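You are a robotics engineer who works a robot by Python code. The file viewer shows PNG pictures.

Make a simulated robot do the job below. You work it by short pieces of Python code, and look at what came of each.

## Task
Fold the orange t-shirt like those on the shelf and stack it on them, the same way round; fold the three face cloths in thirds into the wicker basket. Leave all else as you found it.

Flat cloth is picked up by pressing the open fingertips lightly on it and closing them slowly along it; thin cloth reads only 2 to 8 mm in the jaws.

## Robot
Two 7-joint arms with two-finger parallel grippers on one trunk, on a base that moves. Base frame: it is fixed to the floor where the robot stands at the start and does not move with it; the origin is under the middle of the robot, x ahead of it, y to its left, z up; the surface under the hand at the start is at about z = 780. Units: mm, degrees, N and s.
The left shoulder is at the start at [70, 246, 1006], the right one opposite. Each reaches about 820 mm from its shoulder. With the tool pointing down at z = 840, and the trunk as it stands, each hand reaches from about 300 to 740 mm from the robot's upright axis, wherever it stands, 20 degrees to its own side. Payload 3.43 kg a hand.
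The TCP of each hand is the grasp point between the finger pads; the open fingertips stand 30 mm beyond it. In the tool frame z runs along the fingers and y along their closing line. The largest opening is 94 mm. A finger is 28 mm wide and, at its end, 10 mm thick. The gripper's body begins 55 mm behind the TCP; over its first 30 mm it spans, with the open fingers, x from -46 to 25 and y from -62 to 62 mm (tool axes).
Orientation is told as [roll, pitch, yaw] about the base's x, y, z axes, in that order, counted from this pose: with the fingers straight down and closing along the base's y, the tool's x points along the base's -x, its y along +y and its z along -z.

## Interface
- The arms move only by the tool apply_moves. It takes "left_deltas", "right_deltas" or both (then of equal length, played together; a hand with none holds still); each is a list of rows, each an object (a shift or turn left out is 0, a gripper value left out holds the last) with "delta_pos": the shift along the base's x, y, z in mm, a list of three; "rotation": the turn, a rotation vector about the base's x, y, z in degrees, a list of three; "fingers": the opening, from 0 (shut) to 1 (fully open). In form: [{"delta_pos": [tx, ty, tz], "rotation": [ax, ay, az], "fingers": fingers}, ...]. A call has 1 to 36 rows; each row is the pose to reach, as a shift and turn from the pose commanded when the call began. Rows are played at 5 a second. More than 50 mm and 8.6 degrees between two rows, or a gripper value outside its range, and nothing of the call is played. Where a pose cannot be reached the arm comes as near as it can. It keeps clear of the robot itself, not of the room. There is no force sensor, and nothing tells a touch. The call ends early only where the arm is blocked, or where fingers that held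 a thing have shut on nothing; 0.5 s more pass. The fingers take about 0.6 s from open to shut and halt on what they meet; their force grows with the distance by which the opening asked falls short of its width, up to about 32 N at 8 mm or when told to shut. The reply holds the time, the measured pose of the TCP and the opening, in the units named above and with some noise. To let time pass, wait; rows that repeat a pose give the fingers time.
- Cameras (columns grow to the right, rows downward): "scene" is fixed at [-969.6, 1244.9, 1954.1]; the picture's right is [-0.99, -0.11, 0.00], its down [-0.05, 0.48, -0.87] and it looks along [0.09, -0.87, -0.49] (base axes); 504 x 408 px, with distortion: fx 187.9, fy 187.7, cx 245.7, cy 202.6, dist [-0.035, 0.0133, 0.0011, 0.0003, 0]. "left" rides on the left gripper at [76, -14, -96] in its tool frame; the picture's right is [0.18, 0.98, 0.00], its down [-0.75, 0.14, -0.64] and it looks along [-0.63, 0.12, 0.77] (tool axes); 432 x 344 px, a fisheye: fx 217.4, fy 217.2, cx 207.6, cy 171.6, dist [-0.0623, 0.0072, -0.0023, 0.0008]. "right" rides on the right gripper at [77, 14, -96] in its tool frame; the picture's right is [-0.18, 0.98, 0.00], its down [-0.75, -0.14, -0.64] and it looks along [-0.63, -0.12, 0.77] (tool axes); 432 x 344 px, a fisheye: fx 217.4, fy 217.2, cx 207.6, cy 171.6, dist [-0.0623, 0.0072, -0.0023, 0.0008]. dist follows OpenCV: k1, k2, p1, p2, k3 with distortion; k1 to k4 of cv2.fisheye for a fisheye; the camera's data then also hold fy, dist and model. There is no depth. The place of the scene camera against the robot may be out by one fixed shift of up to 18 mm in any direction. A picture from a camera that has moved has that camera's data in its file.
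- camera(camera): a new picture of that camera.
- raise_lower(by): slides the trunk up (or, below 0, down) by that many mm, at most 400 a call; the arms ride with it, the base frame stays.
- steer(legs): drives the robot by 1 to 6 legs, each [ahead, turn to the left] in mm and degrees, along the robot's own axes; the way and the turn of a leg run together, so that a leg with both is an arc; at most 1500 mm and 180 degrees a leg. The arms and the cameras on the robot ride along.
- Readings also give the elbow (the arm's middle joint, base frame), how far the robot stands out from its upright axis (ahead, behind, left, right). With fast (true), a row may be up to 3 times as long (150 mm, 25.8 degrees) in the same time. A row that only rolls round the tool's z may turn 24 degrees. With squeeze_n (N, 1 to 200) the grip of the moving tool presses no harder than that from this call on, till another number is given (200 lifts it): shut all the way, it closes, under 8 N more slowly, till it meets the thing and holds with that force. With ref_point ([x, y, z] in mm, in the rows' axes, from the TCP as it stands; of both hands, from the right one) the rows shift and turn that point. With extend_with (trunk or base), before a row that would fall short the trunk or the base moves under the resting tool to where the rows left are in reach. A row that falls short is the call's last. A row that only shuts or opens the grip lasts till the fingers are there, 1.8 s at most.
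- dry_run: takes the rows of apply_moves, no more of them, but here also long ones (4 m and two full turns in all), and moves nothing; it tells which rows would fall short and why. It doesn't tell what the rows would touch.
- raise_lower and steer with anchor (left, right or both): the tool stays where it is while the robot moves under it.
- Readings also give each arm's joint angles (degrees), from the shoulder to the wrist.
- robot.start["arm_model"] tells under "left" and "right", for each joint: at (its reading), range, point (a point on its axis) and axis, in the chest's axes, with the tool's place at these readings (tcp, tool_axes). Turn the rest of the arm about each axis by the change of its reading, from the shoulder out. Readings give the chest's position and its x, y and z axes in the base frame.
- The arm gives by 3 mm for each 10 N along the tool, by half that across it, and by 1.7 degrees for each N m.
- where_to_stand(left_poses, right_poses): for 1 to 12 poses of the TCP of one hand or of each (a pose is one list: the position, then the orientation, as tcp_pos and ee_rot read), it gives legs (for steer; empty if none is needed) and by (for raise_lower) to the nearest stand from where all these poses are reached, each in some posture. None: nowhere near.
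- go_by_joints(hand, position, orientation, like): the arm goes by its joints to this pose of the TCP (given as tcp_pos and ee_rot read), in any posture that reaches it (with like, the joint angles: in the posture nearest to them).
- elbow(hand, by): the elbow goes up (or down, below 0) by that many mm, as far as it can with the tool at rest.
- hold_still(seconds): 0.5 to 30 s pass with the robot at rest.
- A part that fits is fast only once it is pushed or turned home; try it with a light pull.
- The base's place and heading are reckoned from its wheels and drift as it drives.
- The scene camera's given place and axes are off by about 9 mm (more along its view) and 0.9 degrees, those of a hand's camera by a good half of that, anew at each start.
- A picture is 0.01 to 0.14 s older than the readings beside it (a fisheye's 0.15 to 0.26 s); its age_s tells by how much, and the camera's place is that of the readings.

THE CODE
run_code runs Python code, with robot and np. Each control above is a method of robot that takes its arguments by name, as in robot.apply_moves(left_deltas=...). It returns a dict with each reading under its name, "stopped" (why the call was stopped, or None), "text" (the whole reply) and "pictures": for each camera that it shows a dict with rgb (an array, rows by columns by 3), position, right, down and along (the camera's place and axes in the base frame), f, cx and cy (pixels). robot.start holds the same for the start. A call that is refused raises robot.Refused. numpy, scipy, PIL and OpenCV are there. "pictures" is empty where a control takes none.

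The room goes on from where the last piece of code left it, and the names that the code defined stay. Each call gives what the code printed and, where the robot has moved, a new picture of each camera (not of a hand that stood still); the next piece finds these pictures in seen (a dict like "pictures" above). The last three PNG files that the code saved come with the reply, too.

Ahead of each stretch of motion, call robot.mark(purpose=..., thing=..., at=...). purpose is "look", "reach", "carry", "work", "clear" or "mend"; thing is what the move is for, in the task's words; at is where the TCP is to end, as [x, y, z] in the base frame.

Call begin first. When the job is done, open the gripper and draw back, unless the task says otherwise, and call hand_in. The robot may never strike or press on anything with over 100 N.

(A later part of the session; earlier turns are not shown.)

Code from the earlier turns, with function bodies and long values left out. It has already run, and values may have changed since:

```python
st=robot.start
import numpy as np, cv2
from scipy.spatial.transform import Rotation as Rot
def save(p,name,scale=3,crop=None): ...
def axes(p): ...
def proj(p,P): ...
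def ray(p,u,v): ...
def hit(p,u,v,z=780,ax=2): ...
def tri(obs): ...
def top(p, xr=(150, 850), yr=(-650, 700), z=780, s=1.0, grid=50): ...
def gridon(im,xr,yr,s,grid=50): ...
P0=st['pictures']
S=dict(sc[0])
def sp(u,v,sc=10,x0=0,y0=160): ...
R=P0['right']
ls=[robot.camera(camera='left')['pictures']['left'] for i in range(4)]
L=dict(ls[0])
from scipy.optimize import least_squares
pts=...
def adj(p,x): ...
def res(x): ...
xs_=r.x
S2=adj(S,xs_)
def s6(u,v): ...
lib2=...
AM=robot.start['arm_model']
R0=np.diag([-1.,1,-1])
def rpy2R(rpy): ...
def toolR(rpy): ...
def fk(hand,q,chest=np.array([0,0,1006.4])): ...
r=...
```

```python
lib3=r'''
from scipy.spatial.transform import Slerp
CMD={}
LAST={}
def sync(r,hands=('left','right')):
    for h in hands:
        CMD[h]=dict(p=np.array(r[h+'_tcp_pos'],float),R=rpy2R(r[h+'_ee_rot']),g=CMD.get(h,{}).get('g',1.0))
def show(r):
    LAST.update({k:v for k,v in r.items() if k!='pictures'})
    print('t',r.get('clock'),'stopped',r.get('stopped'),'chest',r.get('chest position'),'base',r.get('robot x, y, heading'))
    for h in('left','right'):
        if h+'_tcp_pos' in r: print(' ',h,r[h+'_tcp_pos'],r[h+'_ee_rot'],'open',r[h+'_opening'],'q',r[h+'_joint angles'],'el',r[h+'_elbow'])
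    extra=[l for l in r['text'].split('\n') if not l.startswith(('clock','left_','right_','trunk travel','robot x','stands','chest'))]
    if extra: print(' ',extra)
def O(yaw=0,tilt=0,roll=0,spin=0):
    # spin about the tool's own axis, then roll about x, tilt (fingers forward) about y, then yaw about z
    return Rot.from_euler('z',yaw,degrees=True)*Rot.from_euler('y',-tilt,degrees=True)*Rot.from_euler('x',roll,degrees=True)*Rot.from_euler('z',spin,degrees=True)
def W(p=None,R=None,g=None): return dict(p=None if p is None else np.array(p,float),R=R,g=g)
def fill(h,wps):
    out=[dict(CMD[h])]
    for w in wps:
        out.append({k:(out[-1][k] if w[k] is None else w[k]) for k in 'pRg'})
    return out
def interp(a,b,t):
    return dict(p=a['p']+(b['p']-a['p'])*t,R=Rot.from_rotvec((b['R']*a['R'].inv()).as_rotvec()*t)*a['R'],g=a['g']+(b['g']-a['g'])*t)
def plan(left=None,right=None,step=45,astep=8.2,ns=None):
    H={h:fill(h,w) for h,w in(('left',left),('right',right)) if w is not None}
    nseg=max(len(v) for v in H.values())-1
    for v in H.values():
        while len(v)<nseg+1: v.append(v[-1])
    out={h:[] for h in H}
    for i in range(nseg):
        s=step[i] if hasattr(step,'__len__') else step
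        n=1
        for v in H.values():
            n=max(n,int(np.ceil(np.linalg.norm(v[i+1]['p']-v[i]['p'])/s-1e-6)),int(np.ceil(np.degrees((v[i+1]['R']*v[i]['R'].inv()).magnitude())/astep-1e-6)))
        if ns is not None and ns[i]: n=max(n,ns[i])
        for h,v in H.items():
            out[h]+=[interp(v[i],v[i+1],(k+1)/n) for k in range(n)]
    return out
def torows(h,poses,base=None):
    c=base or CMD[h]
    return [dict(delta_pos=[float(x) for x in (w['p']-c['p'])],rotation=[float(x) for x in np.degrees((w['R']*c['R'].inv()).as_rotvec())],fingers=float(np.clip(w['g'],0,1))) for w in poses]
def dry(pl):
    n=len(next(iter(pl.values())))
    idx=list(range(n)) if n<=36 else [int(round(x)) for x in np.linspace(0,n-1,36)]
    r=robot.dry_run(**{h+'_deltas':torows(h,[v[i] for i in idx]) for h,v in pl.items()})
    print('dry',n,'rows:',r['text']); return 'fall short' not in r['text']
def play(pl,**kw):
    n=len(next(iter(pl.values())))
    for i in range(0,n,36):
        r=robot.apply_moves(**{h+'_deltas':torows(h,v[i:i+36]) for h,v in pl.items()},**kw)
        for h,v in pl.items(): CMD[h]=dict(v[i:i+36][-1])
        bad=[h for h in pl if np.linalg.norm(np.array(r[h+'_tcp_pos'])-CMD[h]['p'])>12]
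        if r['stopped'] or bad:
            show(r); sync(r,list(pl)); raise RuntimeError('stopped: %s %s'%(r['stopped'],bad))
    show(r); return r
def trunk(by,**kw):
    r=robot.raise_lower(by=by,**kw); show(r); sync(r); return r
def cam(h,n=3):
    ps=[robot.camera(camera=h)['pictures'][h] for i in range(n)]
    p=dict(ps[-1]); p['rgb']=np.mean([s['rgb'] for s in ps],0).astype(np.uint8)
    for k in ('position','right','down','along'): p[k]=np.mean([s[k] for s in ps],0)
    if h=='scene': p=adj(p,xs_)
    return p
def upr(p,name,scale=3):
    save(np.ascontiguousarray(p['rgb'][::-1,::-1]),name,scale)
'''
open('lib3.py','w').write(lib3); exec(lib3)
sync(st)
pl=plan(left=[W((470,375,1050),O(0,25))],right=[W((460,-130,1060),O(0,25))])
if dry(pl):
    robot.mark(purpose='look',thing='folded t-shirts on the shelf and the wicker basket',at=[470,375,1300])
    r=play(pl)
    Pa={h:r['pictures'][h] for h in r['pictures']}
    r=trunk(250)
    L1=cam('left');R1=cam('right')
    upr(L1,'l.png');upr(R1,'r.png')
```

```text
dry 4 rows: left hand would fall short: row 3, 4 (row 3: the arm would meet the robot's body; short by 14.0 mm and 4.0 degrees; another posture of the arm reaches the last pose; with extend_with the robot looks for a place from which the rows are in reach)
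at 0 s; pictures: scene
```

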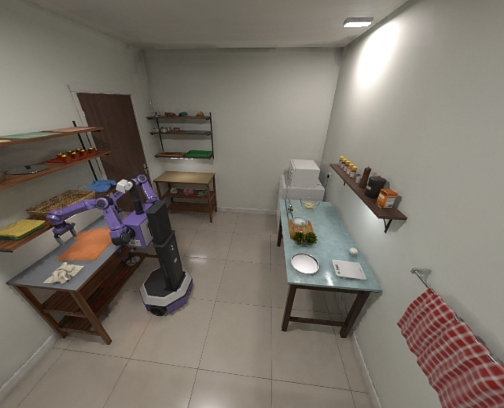

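```python
lib4=r'''
from scipy.optimize import least_squares
def rv(a,t):
    K=np.array([[0,-a[2],a[1]],[a[2],0,-a[0]],[-a[1],a[0],0]]);return np.eye(3)+np.sin(t)*K+(1-np.cos(t))*K@K
AMN={h:dict(p=np.array(m['point']),a=np.array(m['axis'])/np.linalg.norm(m['axis'],axis=1)[:,None],at=np.array(m['at']),tcp=np.array(m['tcp']),T=np.array(m['tool_axes']).T,rg=np.array(m['range'])) for h,m in AM.items()}
def fkj(h,q,chest):
    m=AMN[h];Rm=np.eye(3);t=np.zeros(3);P=[];A=[]
    for i in range(7):
        p=m['p'][i];P.append(Rm@p+t);A.append(Rm@m['a'][i])
        Ri=rv(m['a'][i],np.radians(q[i]-m['at'][i]));t=t+Rm@(p-Ri@p);Rm=Rm@Ri
    return np.array(P)+chest,np.array(A),Rm@m['tcp']+t+chest,Rm@m['T']
def ik(h,p,R,q0,chest,it=60,center=0.0):
    q=np.array(q0,float);Tt=R.as_matrix()@R0;rg=AMN[h]['rg']
    for k in range(it):
        P,A,t,T=fkj(h,q,chest)
        e=np.r_[p-t,200*Rot.from_matrix(Tt@T.T).as_rotvec()]
        if np.linalg.norm(e)<0.3 and (center==0 or k>5): return q,True
        J=np.r_[np.cross(A,t-P).T,200*A.T]
        free=np.ones(7)
        for _ in range(3):
            Jf=J*free
            Jp=Jf.T@np.linalg.inv(Jf@Jf.T+100*np.eye(6))
            dq=Jp@e
            if center and k<5:
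                mid=rg.mean(1);hw=(rg[:,1]-rg[:,0])/2
                dq+=(np.eye(7)*free-Jp@Jf)@(-center*((q-mid)/hw)**5)
            dq=np.degrees(dq);dq*=min(1,20/max(np.abs(dq).max(),1e-9))
            b=((q+dq<rg[:,0])&(q<=rg[:,0]+1e-6))|((q+dq>rg[:,1])&(q>=rg[:,1]-1e-6))
            if not b.any():break
            free[b]=0
        q=np.clip(q+dq,rg[:,0],rg[:,1])
    return q,False
def postures(h,p,R,chest,n=60,seed=0):
    rg=AMN[h]['rg'];rs=np.random.RandomState(seed);out=[]
    for i in range(n):
        q,ok=ik(h,np.array(p,float),R,rs.uniform(rg[:,0],rg[:,1]),chest)
        if ok:
            out.append((min((q-rg[:,0]).min(),(rg[:,1]-q).min()),q,fkj(h,q,chest)[0][3]))
    return sorted(out,key=lambda t:-t[0])
'''
open('lib4.py','w').write(lib4); exec(lib4)
ch=np.array([0,0,1006.4])
for h,p,R in [('left',(470,375,1050),O(0,25)),('left',(650,280,810),O(0,0)),('left',(380,250,810),O(0,0)),('right',(680,-60,810),O(0,20)),('right',(400,-90,810),O(0,0))]:
    print(h,p)
    for m,q,e in postures(h,p,R,ch)[:8]: print('  ',round(m),q.round(),e.round())
```

```text
left (470, 375, 1050)
   27 [  96.   77.  120.  110.  -43. -129.   78.] [ 156.  523. 1031.]
   25 [ -27.  103. -122.  110.  -44. -113.   68.] [ 125.  523. 1079.]
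   6 [ 97.  77. 120. 110.  44. 129. 166.] [ 156.  523. 1032.]
   5 [ 78.  73. 142. 110.  33. 139. 159.] [ 174.  518. 1008.]
   5 [ 165.   75.   44.  110.  -43. -108.   65.] [ 115.  520. 1094.]
   4 [107.  78. 109. 110.  48. 126. 168.] [ 150.  524. 1041.]
   4 [107.  78. 108. 110.  48. 125. 168.] [ 149.  524. 1041.]
   3 [  76.   72.  144.  110.  -41. -140.   86.] [ 177.  517. 1005.]
left (650, 280, 810)
   53 [101.  31.  65.  55. -42. -97.  50.] [ 330.  371. 1046.]
   53 [102.  30.  64.  55. -41. -96.  50.] [ 330.  370. 1048.]
   53 [101.  31.  67.  55. -43. -97.  50.] [ 330.  372. 1043.]
   48 [110.  25.  45.  55. -28. -87.  42.] [ 331.  351. 1079.]
   38 [117.  15.  21.  55.  -6. -79.  31.] [ 334.  312. 1109.]
   38 [117.  15.  20.  55.  -5. -78.  30.] [ 334.  310. 1111.]
   22 [  73.   28.  125.   55.  -73. -128.   64.] [329. 363. 944.]
   14 [ 76.  30. 117.  55.  26. 123. 158.] [329. 369. 957.]
left (380, 250, 810)
   12 [  86.   74.   93.  132.  -56. -110.   93.] [ 176.  517. 1001.]
   12 [121.  71.  57. 132. -56. -97.  87.] [ 177.  513. 1051.]
   12 [  97.   74.   81.  132.  -56. -106.   91.] [ 177.  517. 1015.]
   12 [  86.   74.   93.  132.   53.  110. -158.] [ 176.  517. 1001.]
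   12 [  85.   74.   94.  132.   53.  110. -158.] [176. 517. 999.]
   12 [ 124.   71.   53.  132.   66.   95. -151.] [ 177.  512. 1058.]
   12 [ 153.   51.   20.  132.   91.   69. -147.] [ 180.  465. 1164.]
   12 [ 158.   40.   13.  132.  104.   58. -148.] [ 182.  427. 1205.]
right (680, -60, 810)
   33 [ 99.  10.  70.  57. -66. -77.  71.] [ 358. -270. 1041.]
   32 [102.   9.  63.  57. -61. -74.  69.] [ 356. -264. 1055.]
   20 [  69.    6.  127.   57. -105. -108.   73.] [ 348. -251.  920.]
   20 [ 104.    8.   59.   57.   83.   71. -152.] [ 355. -259. 1063.]
   20 [115.  -3.  33.  57. -30. -57.  55.] [ 341. -215. 1107.]
   20 [ 111.    2.   44.   57.  103.   63. -152.] [ 348. -237. 1091.]
   20 [ 101.    9.   65.   57.   76.   75. -152.] [ 357. -266. 1050.]
   19 [  69.    5.  128.   57. -106. -109.   73.] [ 347. -250.  918.]
right (400, -90, 810)
   24 [ 146.   11.   34.  120.  126.   50. -136.] [ 252. -285. 1230.]
   24 [ 137.   22.   43.  120.  106.   61. -128.] [ 275. -335. 1193.]
   24 [ 119.   34.   60.  120.   83.   81. -127.] [ 299. -388. 1118.]
   24 [ 112.   37.   67.  120.   75.   88. -128.] [ 304. -400. 1087.]
   24 [ 101.   40.   78.  120.   65.   98. -131.] [ 308. -410. 1046.]
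   24 [  73.   39.  106.  120.   36.  126. -146.] [ 304. -406.  942.]
   24 [  66.   37.  112.  120.  -54. -133.  127.] [ 300. -400.  918.]
   24 [144.  13.  35. 120. -30. -51.  73.] [ 256. -294. 1225.]
at 0 s; pictures: none, as the robot has not moved
```

```python
lib5=r'''
BOX={'shelf1':((540,-450,1100),(830,560,1135)),'shelf2':((540,-450,1450),(830,560,1485)),'wall':((815,-2000,0),(900,2000,3000)),
'basket':((545,-85,1135),(800,285,1225)),'table':((262,-437,740),(815,548,778))}
def spheres(h,q,chest,g=1.0):
    P,A,t,T=fkj(h,q,chest);out=[]
    for s in np.linspace(0,1,5): out.append(('upper',P[2]+(P[3]-P[2])*s,52))
    for s in np.linspace(0,1,3): out.append(('fore',P[3]+(P[4]-P[3])*s,45))
    for s in np.linspace(0,1,7): out.append(('fore',P[4]+(P[5]-P[4])*s,45))
    out.append(('wrist',P[5],62))
    for z in(-150,-120): out.append(('hand',t+T@np.array([0,0,z]),48))
    for x in(-36,15):
        for y in(-55,0,55):
            for z in(-65,-100): out.append(('body',t+T@np.array([x,y,z]),12))
    out.append(('cam',t+T@np.array([76,-14 if h=='left' else 14,-106]),26))
    return out
def bd(p,b):
    lo,hi=np.array(b[0]),np.array(b[1]);d=np.maximum(lo-p,p-hi)
    return np.linalg.norm(np.maximum(d,0))+min(d.max(),0)
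def clear(h,q,chest):
    return min((round(bd(c,b)-r),n,k) for n,c,r in spheres(h,q,chest) for k,b in BOX.items())
def armgap(ql,qr,chest):
    a=spheres('left',ql,chest);b=spheres('right',qr,chest)
    return min((round(np.linalg.norm(c-d)-r-s),n,m) for n,c,r in a for m,d,s in b)
'''
open('lib5.py','w').write(lib5); exec(lib5)
q0=np.array(st['left_joint angles']); print(clear('left',q0,ch))
for seed in ([150,45,30,105,-10,-90,50],[135,60,60,105,-30,-100,60]):
    q1,ok=ik('left',np.array([470,375,1050.]),O(0,25),seed,ch);print(q1.round(),ok)
    for s in np.linspace(0,1,9):
        q=q0+(q1-q0)*s;P,A,t,T=fkj('left',q,ch);print('  ',t.round(),T[:,2].round(2),P[3].round(),clear('left',q,ch))
    print(clear('left',q1,ch+[0,0,250]))
```

```text
(7, 'wrist', 'basket')
[ 170.   73.   39.  110.  -43. -106.   64.] True
   [ 476.  295. 1015.] [-0.  0. -1.] [ 171.  172. 1269.] (7, 'wrist', 'basket')
   [454. 300. 990.] [-0.14 -0.04 -0.99] [ 171.  224. 1278.] (7, 'wrist', 'basket')
   [437. 302. 975.] [-0.23 -0.05 -0.97] [ 169.  277. 1278.] (2, 'wrist', 'shelf1')
   [429. 304. 968.] [-0.26 -0.04 -0.97] [ 164.  329. 1269.] (3, 'wrist', 'shelf1')
   [428. 306. 969.] [-0.22 -0.02 -0.98] [ 156.  379. 1251.] (10, 'wrist', 'shelf1')
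   [435. 312. 978.] [-0.12 -0.   -0.99] [ 146.  424. 1224.] (26, 'wrist', 'shelf1')
   [448. 324. 995.] [ 0.03 -0.   -1.  ] [ 135.  463. 1190.] (38, 'body', 'shelf1')
   [ 461.  343. 1020.] [ 0.22 -0.01 -0.97] [ 123.  495. 1148.] (40, 'body', 'shelf1')
   [ 470.  375. 1050.] [ 0.42  0.   -0.91] [ 111.  518. 1102.] (53, 'body', 'shelf1')
(79, 'body', 'shelf2')
[ 153.   77.   58.  110.  -44. -113.   68.] True
   [ 476.  295. 1015.] [-0.  0. -1.] [ 171.  172. 1269.] (7, 'wrist', 'basket')
   [452. 287. 974.] [-0.19 -0.05 -0.98] [ 181.  225. 1275.] (-5, 'wrist', 'basket')
   [433. 276. 951.] [-0.32 -0.05 -0.95] [ 188.  280. 1270.] (-16, 'wrist', 'shelf1')
   [424. 268. 943.] [-0.36 -0.03 -0.93] [ 190.  333. 1257.] (-13, 'wrist', 'shelf1')
   [425. 265. 946.] [-0.31 -0.01 -0.95] [ 188.  383. 1235.] (-6, 'wrist', 'shelf1')
   [434. 271. 959.] [-0.19 -0.01 -0.98] [ 180.  429. 1205.] (8, 'wrist', 'shelf1')
   [450. 287. 982.] [-0.01 -0.02 -1.  ] [ 167.  468. 1168.] (30, 'body', 'shelf1')
   [ 464.  321. 1014.] [ 0.2  -0.03 -0.98] [ 148.  500. 1126.] (34, 'body', 'shelf1')
   [ 470.  375. 1050.] [ 0.42  0.   -0.91] [ 124.  523. 1079.] (53, 'body', 'shelf1')
(79, 'body', 'shelf2')
at 0 s; pictures: none, as the robot has not moved
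```

```python
pl=plan(left=[W((472,310,1015),O(0,14))],right=[W((400,-90,1000),O(0,12))]); dry(pl)
qa,ok=ik('left',np.array([472,310,1015.]),O(0,14),q0,ch);print(qa.round(),ok)
for seed in ([165,45,30,105,-10,-90,50],[150,70,55,105,-30,-100,60]):
    q1,ok=ik('left',np.array([470,375,1030.]),O(0,25),seed,ch);print(q1.round(),ok)
    for s in np.linspace(0,1,9):
        q=qa+(q1-qa)*s;P,A,t,T=fkj('left',q,ch);print('  ',t.round(),T[:,2].round(2),P[3].round(),clear('left',q,ch))
```

```text
dry 2 rows: left hand would fall short: row 2 (row 2: the arm would meet the robot's body; short by 5.0 mm and 4.0 degrees; another posture of the arm reaches the last pose; with extend_with the robot looks for a place from which the rows are in reach)
[170. -23. -26. 109.  55. -73. -15.] False
[ 170.   75.   37.  113.  -46. -104.   64.] True
   [ 472.  310. 1015.] [ 0.24 -0.   -0.97] [ 143.  145. 1269.] (38, 'body', 'shelf1')
   [446. 302. 977.] [ 0.03 -0.09 -1.  ] [ 147.  202. 1283.] (43, 'wrist', 'shelf1')
   [424. 293. 956.] [-0.12 -0.13 -0.98] [ 149.  260. 1286.] (31, 'wrist', 'shelf1')
   [411. 288. 947.] [-0.21 -0.12 -0.97] [ 148.  317. 1278.] (28, 'wrist', 'shelf1')
   [409. 288. 948.] [-0.21 -0.09 -0.97] [ 144.  372. 1258.] (29, 'wrist', 'shelf1')
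   [418. 294. 957.] [-0.13 -0.06 -0.99] [ 139.  421. 1229.] (36, 'wrist', 'shelf1')
   [435. 308. 974.] [ 0.02 -0.04 -1.  ] [ 131.  464. 1190.] (51, 'wrist', 'shelf1')
   [ 455.  334. 1000.] [ 0.22 -0.03 -0.98] [ 121.  498. 1143.] (50, 'body', 'shelf1')
   [ 470.  375. 1030.] [ 0.42  0.   -0.91] [ 109.  522. 1091.] (53, 'body', 'shelf1')
[ 157.   78.   51.  113.  -47. -109.   67.] True
   [ 472.  310. 1015.] [ 0.24 -0.   -0.97] [ 143.  145. 1269.] (38, 'body', 'shelf1')
   [444. 290. 964.] [-0.01 -0.1  -0.99] [ 155.  203. 1281.] (33, 'wrist', 'shelf1')
   [419. 271. 936.] [-0.2  -0.14 -0.97] [ 165.  262. 1281.] (20, 'wrist', 'shelf1')
   [404. 259. 927.] [-0.3  -0.12 -0.95] [ 170.  320. 1269.] (17, 'wrist', 'shelf1')
   [403. 254. 929.] [-0.3  -0.08 -0.95] [ 171.  375. 1247.] (19, 'wrist', 'shelf1')
   [414. 260. 942.] [-0.2  -0.06 -0.98] [ 167.  425. 1214.] (26, 'wrist', 'shelf1')
   [435. 278. 965.] [-0.02 -0.05 -1.  ] [ 157.  468. 1173.] (41, 'wrist', 'shelf1')
   [457. 315. 996.] [ 0.2  -0.05 -0.98] [ 140.  502. 1126.] (44, 'body', 'shelf1')
   [ 470.  375. 1030.] [ 0.42 -0.   -0.91] [ 118.  525. 1073.] (53, 'body', 'shelf1')
at 0 s; pictures: scene
```

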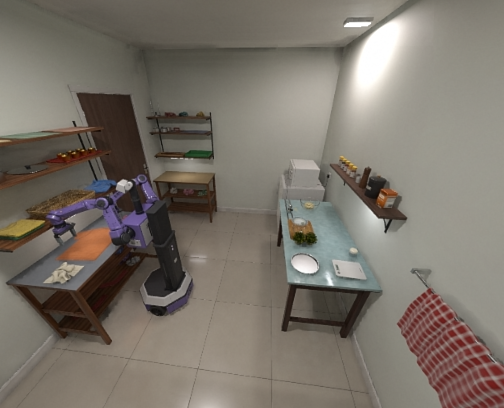

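```python
best=[]
for p in [(450,380,1030),(440,380,1020),(440,400,1030),(430,380,1010),(455,390,1050)]:
  for tl in (25,32):
    for seed in ([169,45,10,105,-10,-90,50],[169,60,30,115,-30,-90,50]):
        q1,ok=ik('left',np.array(p,float),O(0,tl),seed,ch)
        if not ok: continue
        cs=[clear('left',q0+(q1-q0)*s,ch)[0] for s in np.linspace(0,1,9)]
        print(p,tl,q1.round(),fkj('left',q1,ch)[0][3].round(),cs)
```

```text
(450, 380, 1030) 25 [ 170.   81.   40.  116.  -45. -112.   68.] [ 103.  530. 1064.] [7, 9, 2, 6, 16, 32, 55, 62, 73]
(450, 380, 1030) 25 [ 170.   81.   40.  116.  -45. -112.   68.] [ 103.  530. 1064.] [7, 9, 2, 6, 16, 32, 55, 62, 73]
(450, 380, 1030) 32 [ 170.   88.   43.  121.  -53. -109.   68.] [  97.  535. 1033.] [7, 8, 3, 10, 23, 40, 63, 67, 82]
(450, 380, 1030) 32 [ 170.   88.   43.  121.  -53. -109.   68.] [  97.  535. 1033.] [7, 8, 3, 10, 22, 40, 63, 67, 82]
(440, 380, 1020) 25 [ 170.   85.   42.  119.  -46. -114.   70.] [  99.  533. 1045.] [7, 9, 3, 9, 20, 36, 60, 73, 83]
(440, 380, 1020) 25 [ 169.   85.   42.  119.  -46. -114.   70.] [ 100.  533. 1045.] [7, 9, 3, 9, 19, 36, 59, 73, 83]
(440, 380, 1020) 32 [ 170.   92.   44.  124.  -54. -112.   69.] [  93.  536. 1015.] [7, 8, 5, 14, 27, 45, 71, 79, 92]
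(440, 380, 1020) 32 [ 170.   92.   44.  124.  -54. -112.   69.] [  93.  536. 1015.] [7, 8, 5, 13, 27, 45, 71, 78, 92]
(440, 400, 1030) 25 [ 169.   87.   43.  116.  -44. -118.   68.] [  98.  534. 1040.] [7, 9, 1, 6, 17, 34, 58, 66, 83]
(440, 400, 1030) 25 [ 169.   87.   44.  116.  -44. -118.   68.] [  98.  534. 1040.] [7, 8, 1, 6, 16, 34, 58, 66, 83]
(440, 400, 1030) 32 [ 170.   93.   45.  121.  -52. -115.   67.] [  92.  536. 1010.] [7, 8, 3, 11, 24, 43, 64, 71, 92]
(440, 400, 1030) 32 [ 170.   93.   46.  121.  -52. -115.   67.] [  92.  536. 1010.] [7, 8, 3, 11, 24, 43, 64, 71, 92]
(430, 380, 1010) 25 [ 170.   89.   42.  122.  -46. -117.   72.] [  96.  535. 1027.] [7, 8, 4, 12, 24, 41, 65, 82, 94]
(430, 380, 1010) 25 [ 169.   89.   42.  122.  -46. -117.   72.] [  96.  535. 1027.] [7, 8, 4, 11, 24, 41, 65, 82, 94]
(430, 380, 1010) 32 [ 170.   96.   44.  127.  -54. -115.   71.] [ 90. 536. 996.] [7, 8, 7, 17, 31, 51, 78, 90, 103]
(430, 380, 1010) 32 [ 170.   96.   44.  127.  -54. -115.   71.] [ 90. 536. 996.] [7, 8, 7, 17, 31, 51, 78, 90, 103]
(455, 390, 1050) 25 [ 170.   79.   42.  112.  -42. -113.   66.] [ 105.  527. 1076.] [7, 7, 2, 4, 13, 31, 45, 51, 68]
(455, 390, 1050) 25 [ 170.   79.   42.  112.  -42. -113.   66.] [ 105.  527. 1076.] [7, 7, 2, 4, 13, 31, 45, 51, 68]
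(455, 390, 1050) 32 [ 170.   85.   45.  117.  -50. -110.   66.] [  99.  533. 1047.] [7, 8, 2, 6, 18, 37, 51, 56, 77]
(455, 390, 1050) 32 [ 170.   85.   45.  117.  -50. -110.   66.] [  99.  533. 1047.] [7, 8, 2, 7, 18, 37, 51, 56, 77]
at 0 s; pictures: none, as the robot has not moved
```

```python
robot.mark(purpose='look',thing='folded t-shirts on the shelf',at=[440,380,1270])
r=robot.go_by_joints(hand='left',position=[440,380,1020],orientation=[0,-32,0],like=[166,92,48,124,-54,-112,69])
show(r);sync(r)
r=trunk(250)
L1=cam('left');R1=cam('right')
upr(L1,'l.png');upr(R1,'r.png')
```

```text
t 3.7 stopped None chest [0.1, 0.1, 1006.1] base [-0.6, -2.3, 0.0]
  left [440.3, 380.2, 1019.8] [0.1, -32.0, -0.2] open 94.0 q [157.1, 91.3, 56.2, 123.9, -53.6, -111.6, 69.0] el [92.0, 536.0, 1016.0]
  right [354.2, -56.5, 957.1] [0.0, 0.0, 0.1] open 94.0 q [150.1, 26.2, 58.4, 119.1, -16.8, -84.6, 93.1] el [218.0, -351.0, 1233.0]
t 7.2 stopped None chest [0.1, 0.2, 1256.2] base [-0.6, -2.3, 0.0]
  left [440.3, 380.2, 1269.2] [0.2, -31.9, -0.3] open 94.0 q [150.8, 91.2, 62.3, 124.0, -53.7, -111.4, 68.9] el [92.0, 536.0, 1267.0]
  right [353.6, -56.0, 1205.9] [0.0, 0.0, 0.1] open 94.0 q [150.0, 26.1, 58.5, 119.2, -17.0, -84.4, 93.3] el [219.0, -351.0, 1483.0]
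at 7 s; pictures: scene, right, left, l.png, r.png
```

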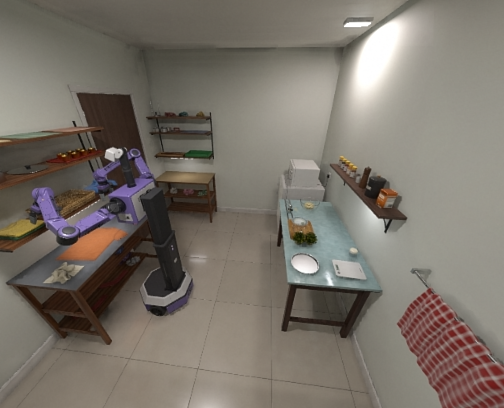

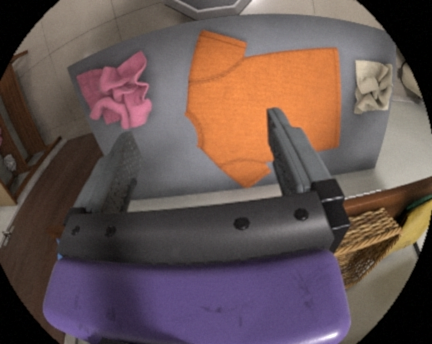

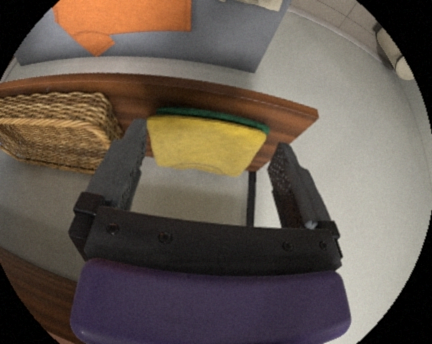

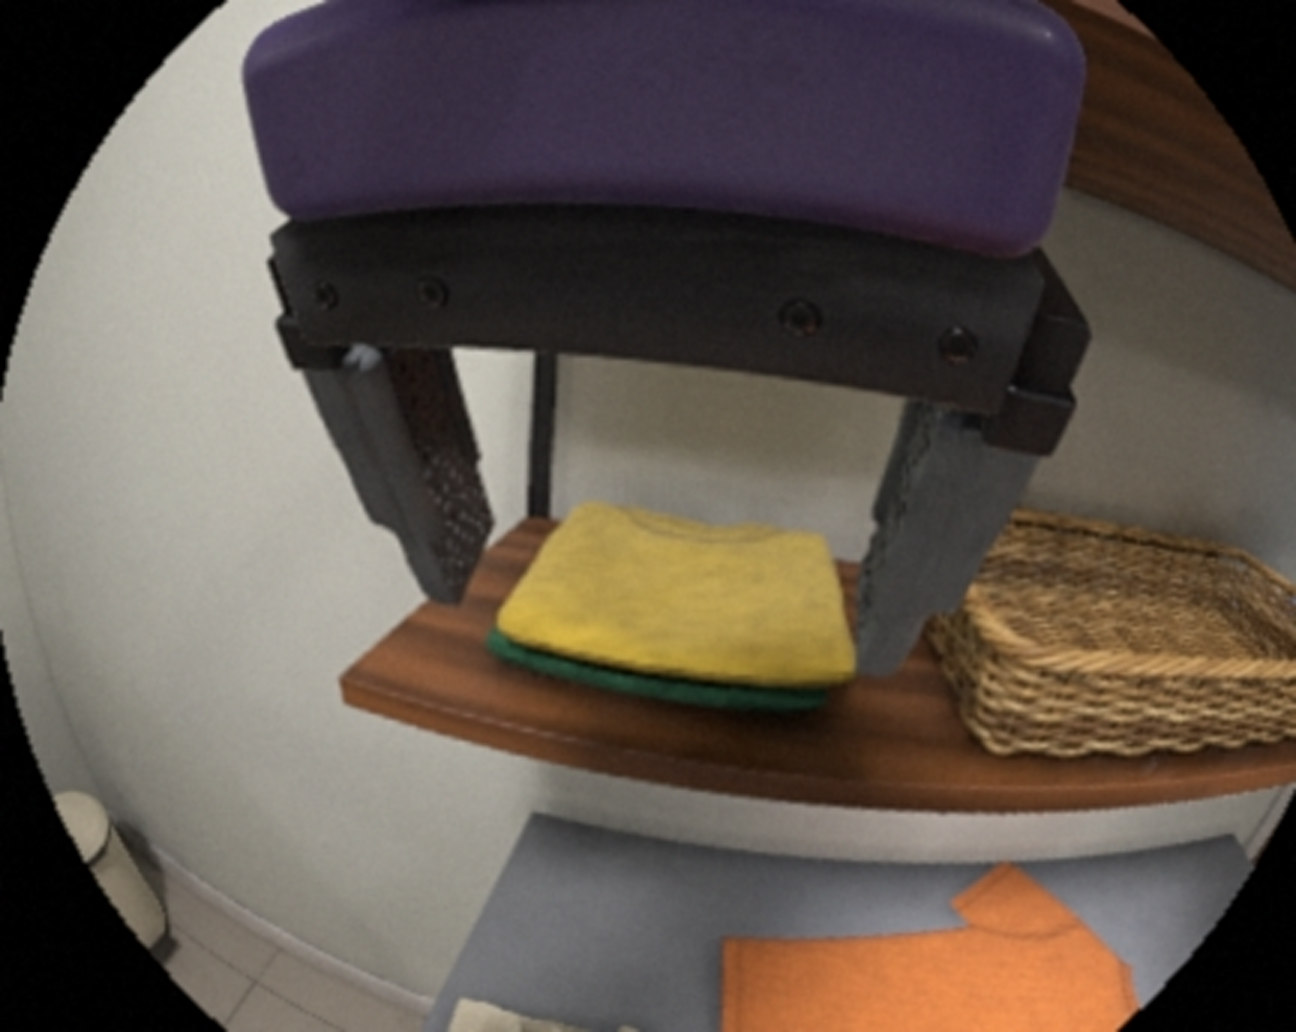

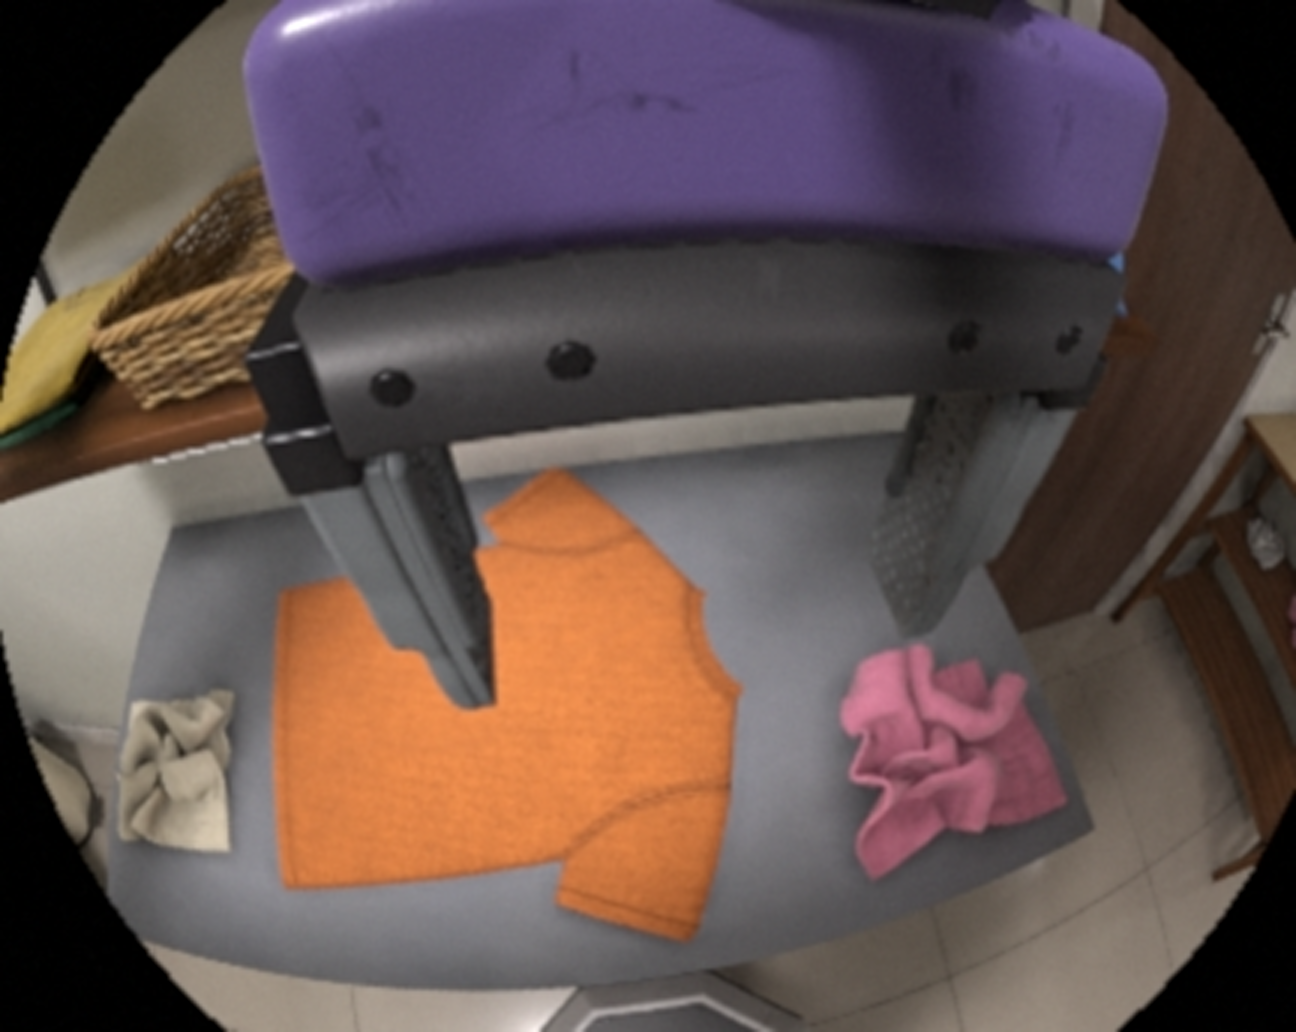

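```python
def chest(): return np.array(LAST['chest position'],float)
def check(pl,verbose=False):
    qs={}
    for h in('left','right'):
        q=np.array(LAST[h+'_joint angles']);cs=[];qs[h]=[]
        n=len(next(iter(pl.values())))
        for i in range(n):
            if h in pl:
                w=pl[h][i];q,ok=ik(h,w['p'],w['R'],q,chest(),center=0.3)
                if not ok: print(h,'ik fail row',i,q.round())
            cs.append(clear(h,q,chest())+(i,));qs[h].append(q)
        print(h,'min clear',min(cs),'end q',q.round(),'elbow',fkj(h,q,chest())[0][3].round())
    print('arm gap',min(armgap(a,b,chest())+(i,) for i,(a,b) in enumerate(zip(qs['left'],qs['right']))))
pl=plan(left=[W((525,385,1330),O(0,24))],right=[W((500,-150,1335),O(0,25))])
check(pl)
if dry(pl):
    robot.mark(purpose='look',thing='folded t-shirts, wicker basket and face cloth on the shelf',at=[500,-150,1335])
    play(pl)
    L2=cam('left',5);R2=cam('right',5)
    upr(L2,'l.png');upr(R2,'r.png')
```

```text
left min clear (15, 'body', 'shelf2', 4) end q [ 131.   67.   80.   93.  -43. -118.   65.] elbow [ 177.  503. 1344.]
right min clear (38, 'body', 'shelf2', 4) end q [ 138.   42.   75.  102.  -40. -106.   91.] elbow [ 233. -417. 1426.]
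arm gap (322, 'body', 'body', 0)
dry 5 rows: every row is in reach
t 8.9 stopped None chest [-0.1, 0.3, 1256.5] base [-0.6, -2.3, 0.0]
  left [524.2, 384.7, 1330.9] [-0.3, -24.1, 0.2] open 94.0 q [146.1, 65.6, 61.5, 93.5, -41.7, -109.8, 60.4] el [162.0, 499.0, 1368.0]
  right [500.4, -150.9, 1336.0] [0.1, -24.9, -0.1] open 94.0 q [154.3, 35.9, 55.4, 101.5, -33.5, -91.2, 79.6] el [193.0, -396.0, 1473.0]
  ["left joints allow a turn about the tool's z of: [240.0, -120.0]", "right joints allow a turn about the tool's z of: [110.0, -300.0]"]
at 9 s; pictures: scene, right, left, l.png, r.png
```

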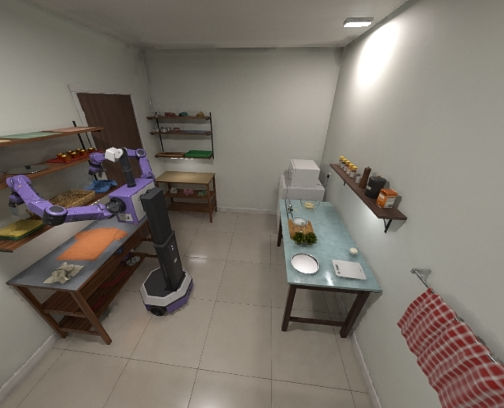

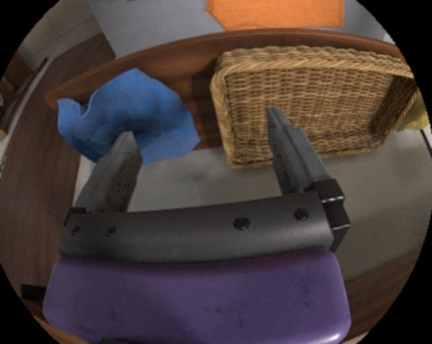

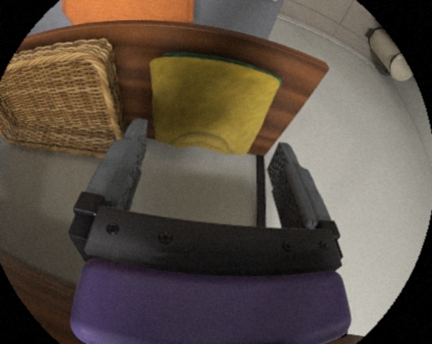

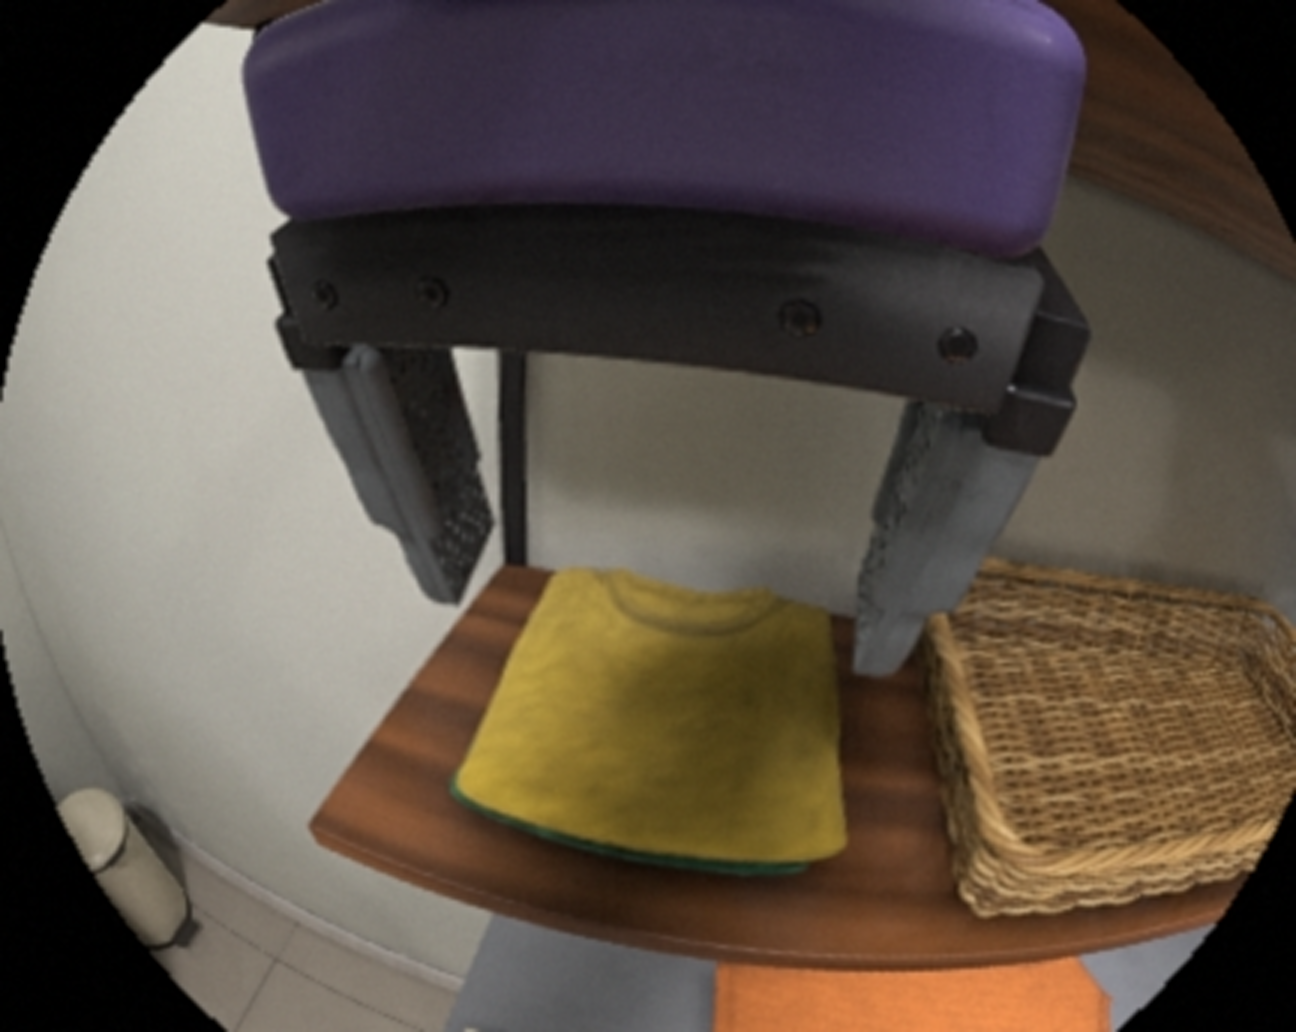

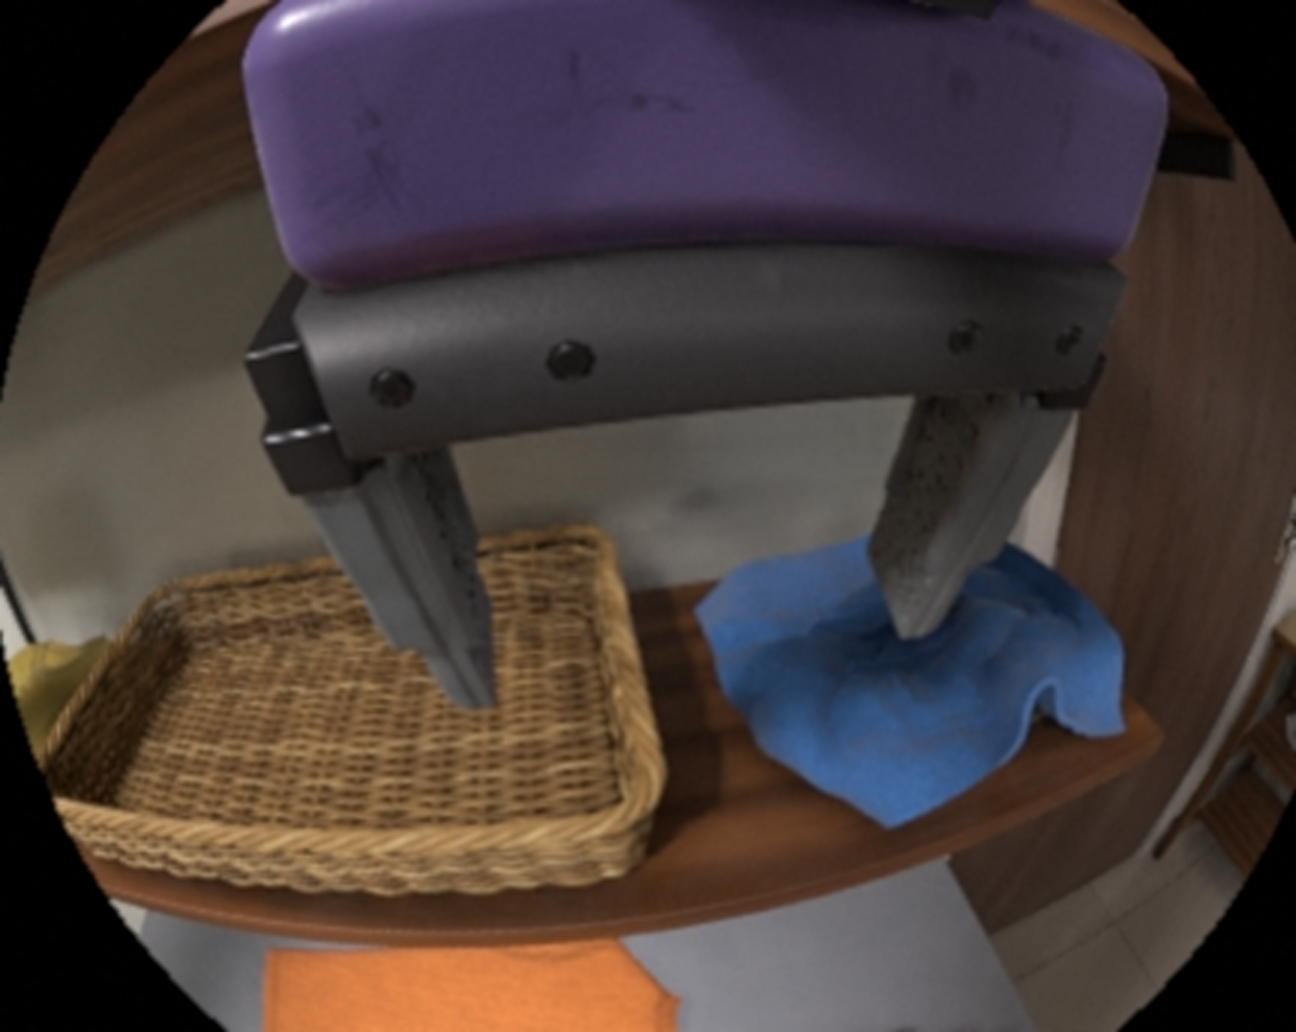

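```python
def U(p,u,v,s=3): # upright enlarged picture -> original pixel
    return (p,431-((u+.5)/s-.5),343-((v+.5)/s-.5))
def T_(n,*o): X,e=tri(list(o)); print(n,X.round(),e); return X
T_('shelf FL top',U(L1,342,680),U(L2,311,825))
T_('shelf BL top',U(L1,527,518),U(L2,499,566))
T_('yellow front L',U(L1,497,622),U(L2,456,775))
T_('yellow front R',U(L1,855,672),U(L2,845,850))
T_('yellow back L',U(L1,583,504),U(L2,556,571))
T_('yellow back R',U(L1,826,535),U(L2,830,612))
T_('neck low',U(L1,700,541),U(L2,695,634))
T_('basket bot FL',U(L1,997,752),U(L2,978,915),U(R1,148,407))
T_('basket rim FL',U(L1,1020,658),U(L2,1010,860),U(R1,100,335))
T_('basket rim BR',U(L1,1240,550),U(L2,1265,598),U(R2,600,528))
T_('basket rim BL',U(L2,985,562),U(R2,165,588))
T_('shelf FR',U(R1,1155,332),U(R2,1162,738))
T_('shirt hem far',U(L1,724,940),(L,610/3,525/3),U(R1,281,593))
T_('sleeve tip',U(L1,1006,864),(L,224/3,581/3),U(R1,557,467))
T_('hem near',U(R1,285,888),(R,1200/3,233/3))
T_('near sleeve tip',U(R1,692,941),(R,586/3,106/3))
T_('near sleeve 2',U(R1,557,903),(R,829/3,186/3))
T_('neck near',U(R1,741,690),(R,510/3,527/3))
T_('table NR',U(R1,1094,828),(R,27/3,312/3))
T_('table FL',U(R1,173,527),U(L1,534,813))
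save(np.vstack([top(L2,(480,880),(-150,650),1150,1.6),top(R2,(480,880),(-520,280),1135,1.6)]),'a.png',1)
save(top(R1,(200,880),(-500,600),775,1.3),'b.png',1)
save(np.ascontiguousarray(L2['rgb'][::-1,::-1]),'c.png',8,(140,175,300,305))
```

```text
shelf FL top [ 542.  551. 1127.] [0.5, 0.5]
shelf BL top [ 804.  548. 1130.] [2.1, 2.1]
yellow front L [ 584.  480. 1156.] [1.1, 1.1]
yellow front R [ 578.  307. 1164.] [0.8, 0.8]
yellow back L [ 760.  487. 1163.] [1.4, 1.4]
yellow back R [ 759.  310. 1166.] [0.1, 0.1]
neck low [ 718.  393. 1164.] [2.2, 2.2]
basket bot FL [ 563.  227. 1131.] [3.1, 0.8, 2.7]
basket rim FL [ 560.  238. 1188.] [1.5, 3.2, 2.0]
basket rim BR [ 810. -140. 1193.] [3.8, 5.3, 4.6]
basket rim BL [ 768.  215. 1211.] [0.8, 0.8]
shelf FR [ 538. -452. 1120.] [1.5, 1.5]
shirt hem far [680. 323. 782.] [3.7, 2.7, 5.1]
sleeve tip [817.  -7. 771.] [3.5, 5.6, 5.6]
Traceback (most recent call last):
  File "code13", line 19, in <module>
    T_('hem near',U(R1,285,888),(R,1200/3,233/3))
    ~~^^^^^^^^^^^^^^^^^^^^^^^^^^^^^^^^^^^^^^^^^^^
  File "code13", line 4, in T_
    def T_(n,*o): X,e=tri(list(o)); print(n,X.round(),e); return X
                      ~~~^^^^^^^^^
TypeError: Single rotation is not subscriptable.
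at 9 s; pictures: none, as the robot has not moved
```

```python
RR0=P0['right']
T_('hem near',U(R1,285,888),(RR0,1200/3,233/3))
T_('near sleeve tip',U(R1,692,941),(RR0,586/3,106/3))
T_('near sleeve 2',U(R1,557,903),(RR0,829/3,186/3))
T_('neck near',U(R1,741,690),(RR0,510/3,527/3))
T_('table NR',U(R1,1094,828),(RR0,27/3,312/3))
T_('table FL',U(R1,173,527),U(L1,534,813))
save(np.vstack([top(L2,(480,880),(-150,650),1160,1.6),top(R2,(480,880),(-520,280),1135,1.6)]),'a.png',1)
save(top(R1,(200,880),(-500,600),778,1.3),'b.png',1)
save(np.ascontiguousarray(L2['rgb'][::-1,::-1]),'c.png',8,(140,175,300,305))
```

```text
hem near [349. 288. 781.] [1.6, 1.6]
near sleeve tip [288. -59. 807.] [0.9, 0.9]
near sleeve 2 [336.  35. 784.] [1.6, 1.6]
neck near [ 497. -146.  785.] [1.1, 1.1]
table NR [ 263. -448.  770.] [1.0, 1.0]
table FL [807. 544. 784.] [1.0, 1.0]
at 9 s; pictures: a.png, b.png, c.png
```

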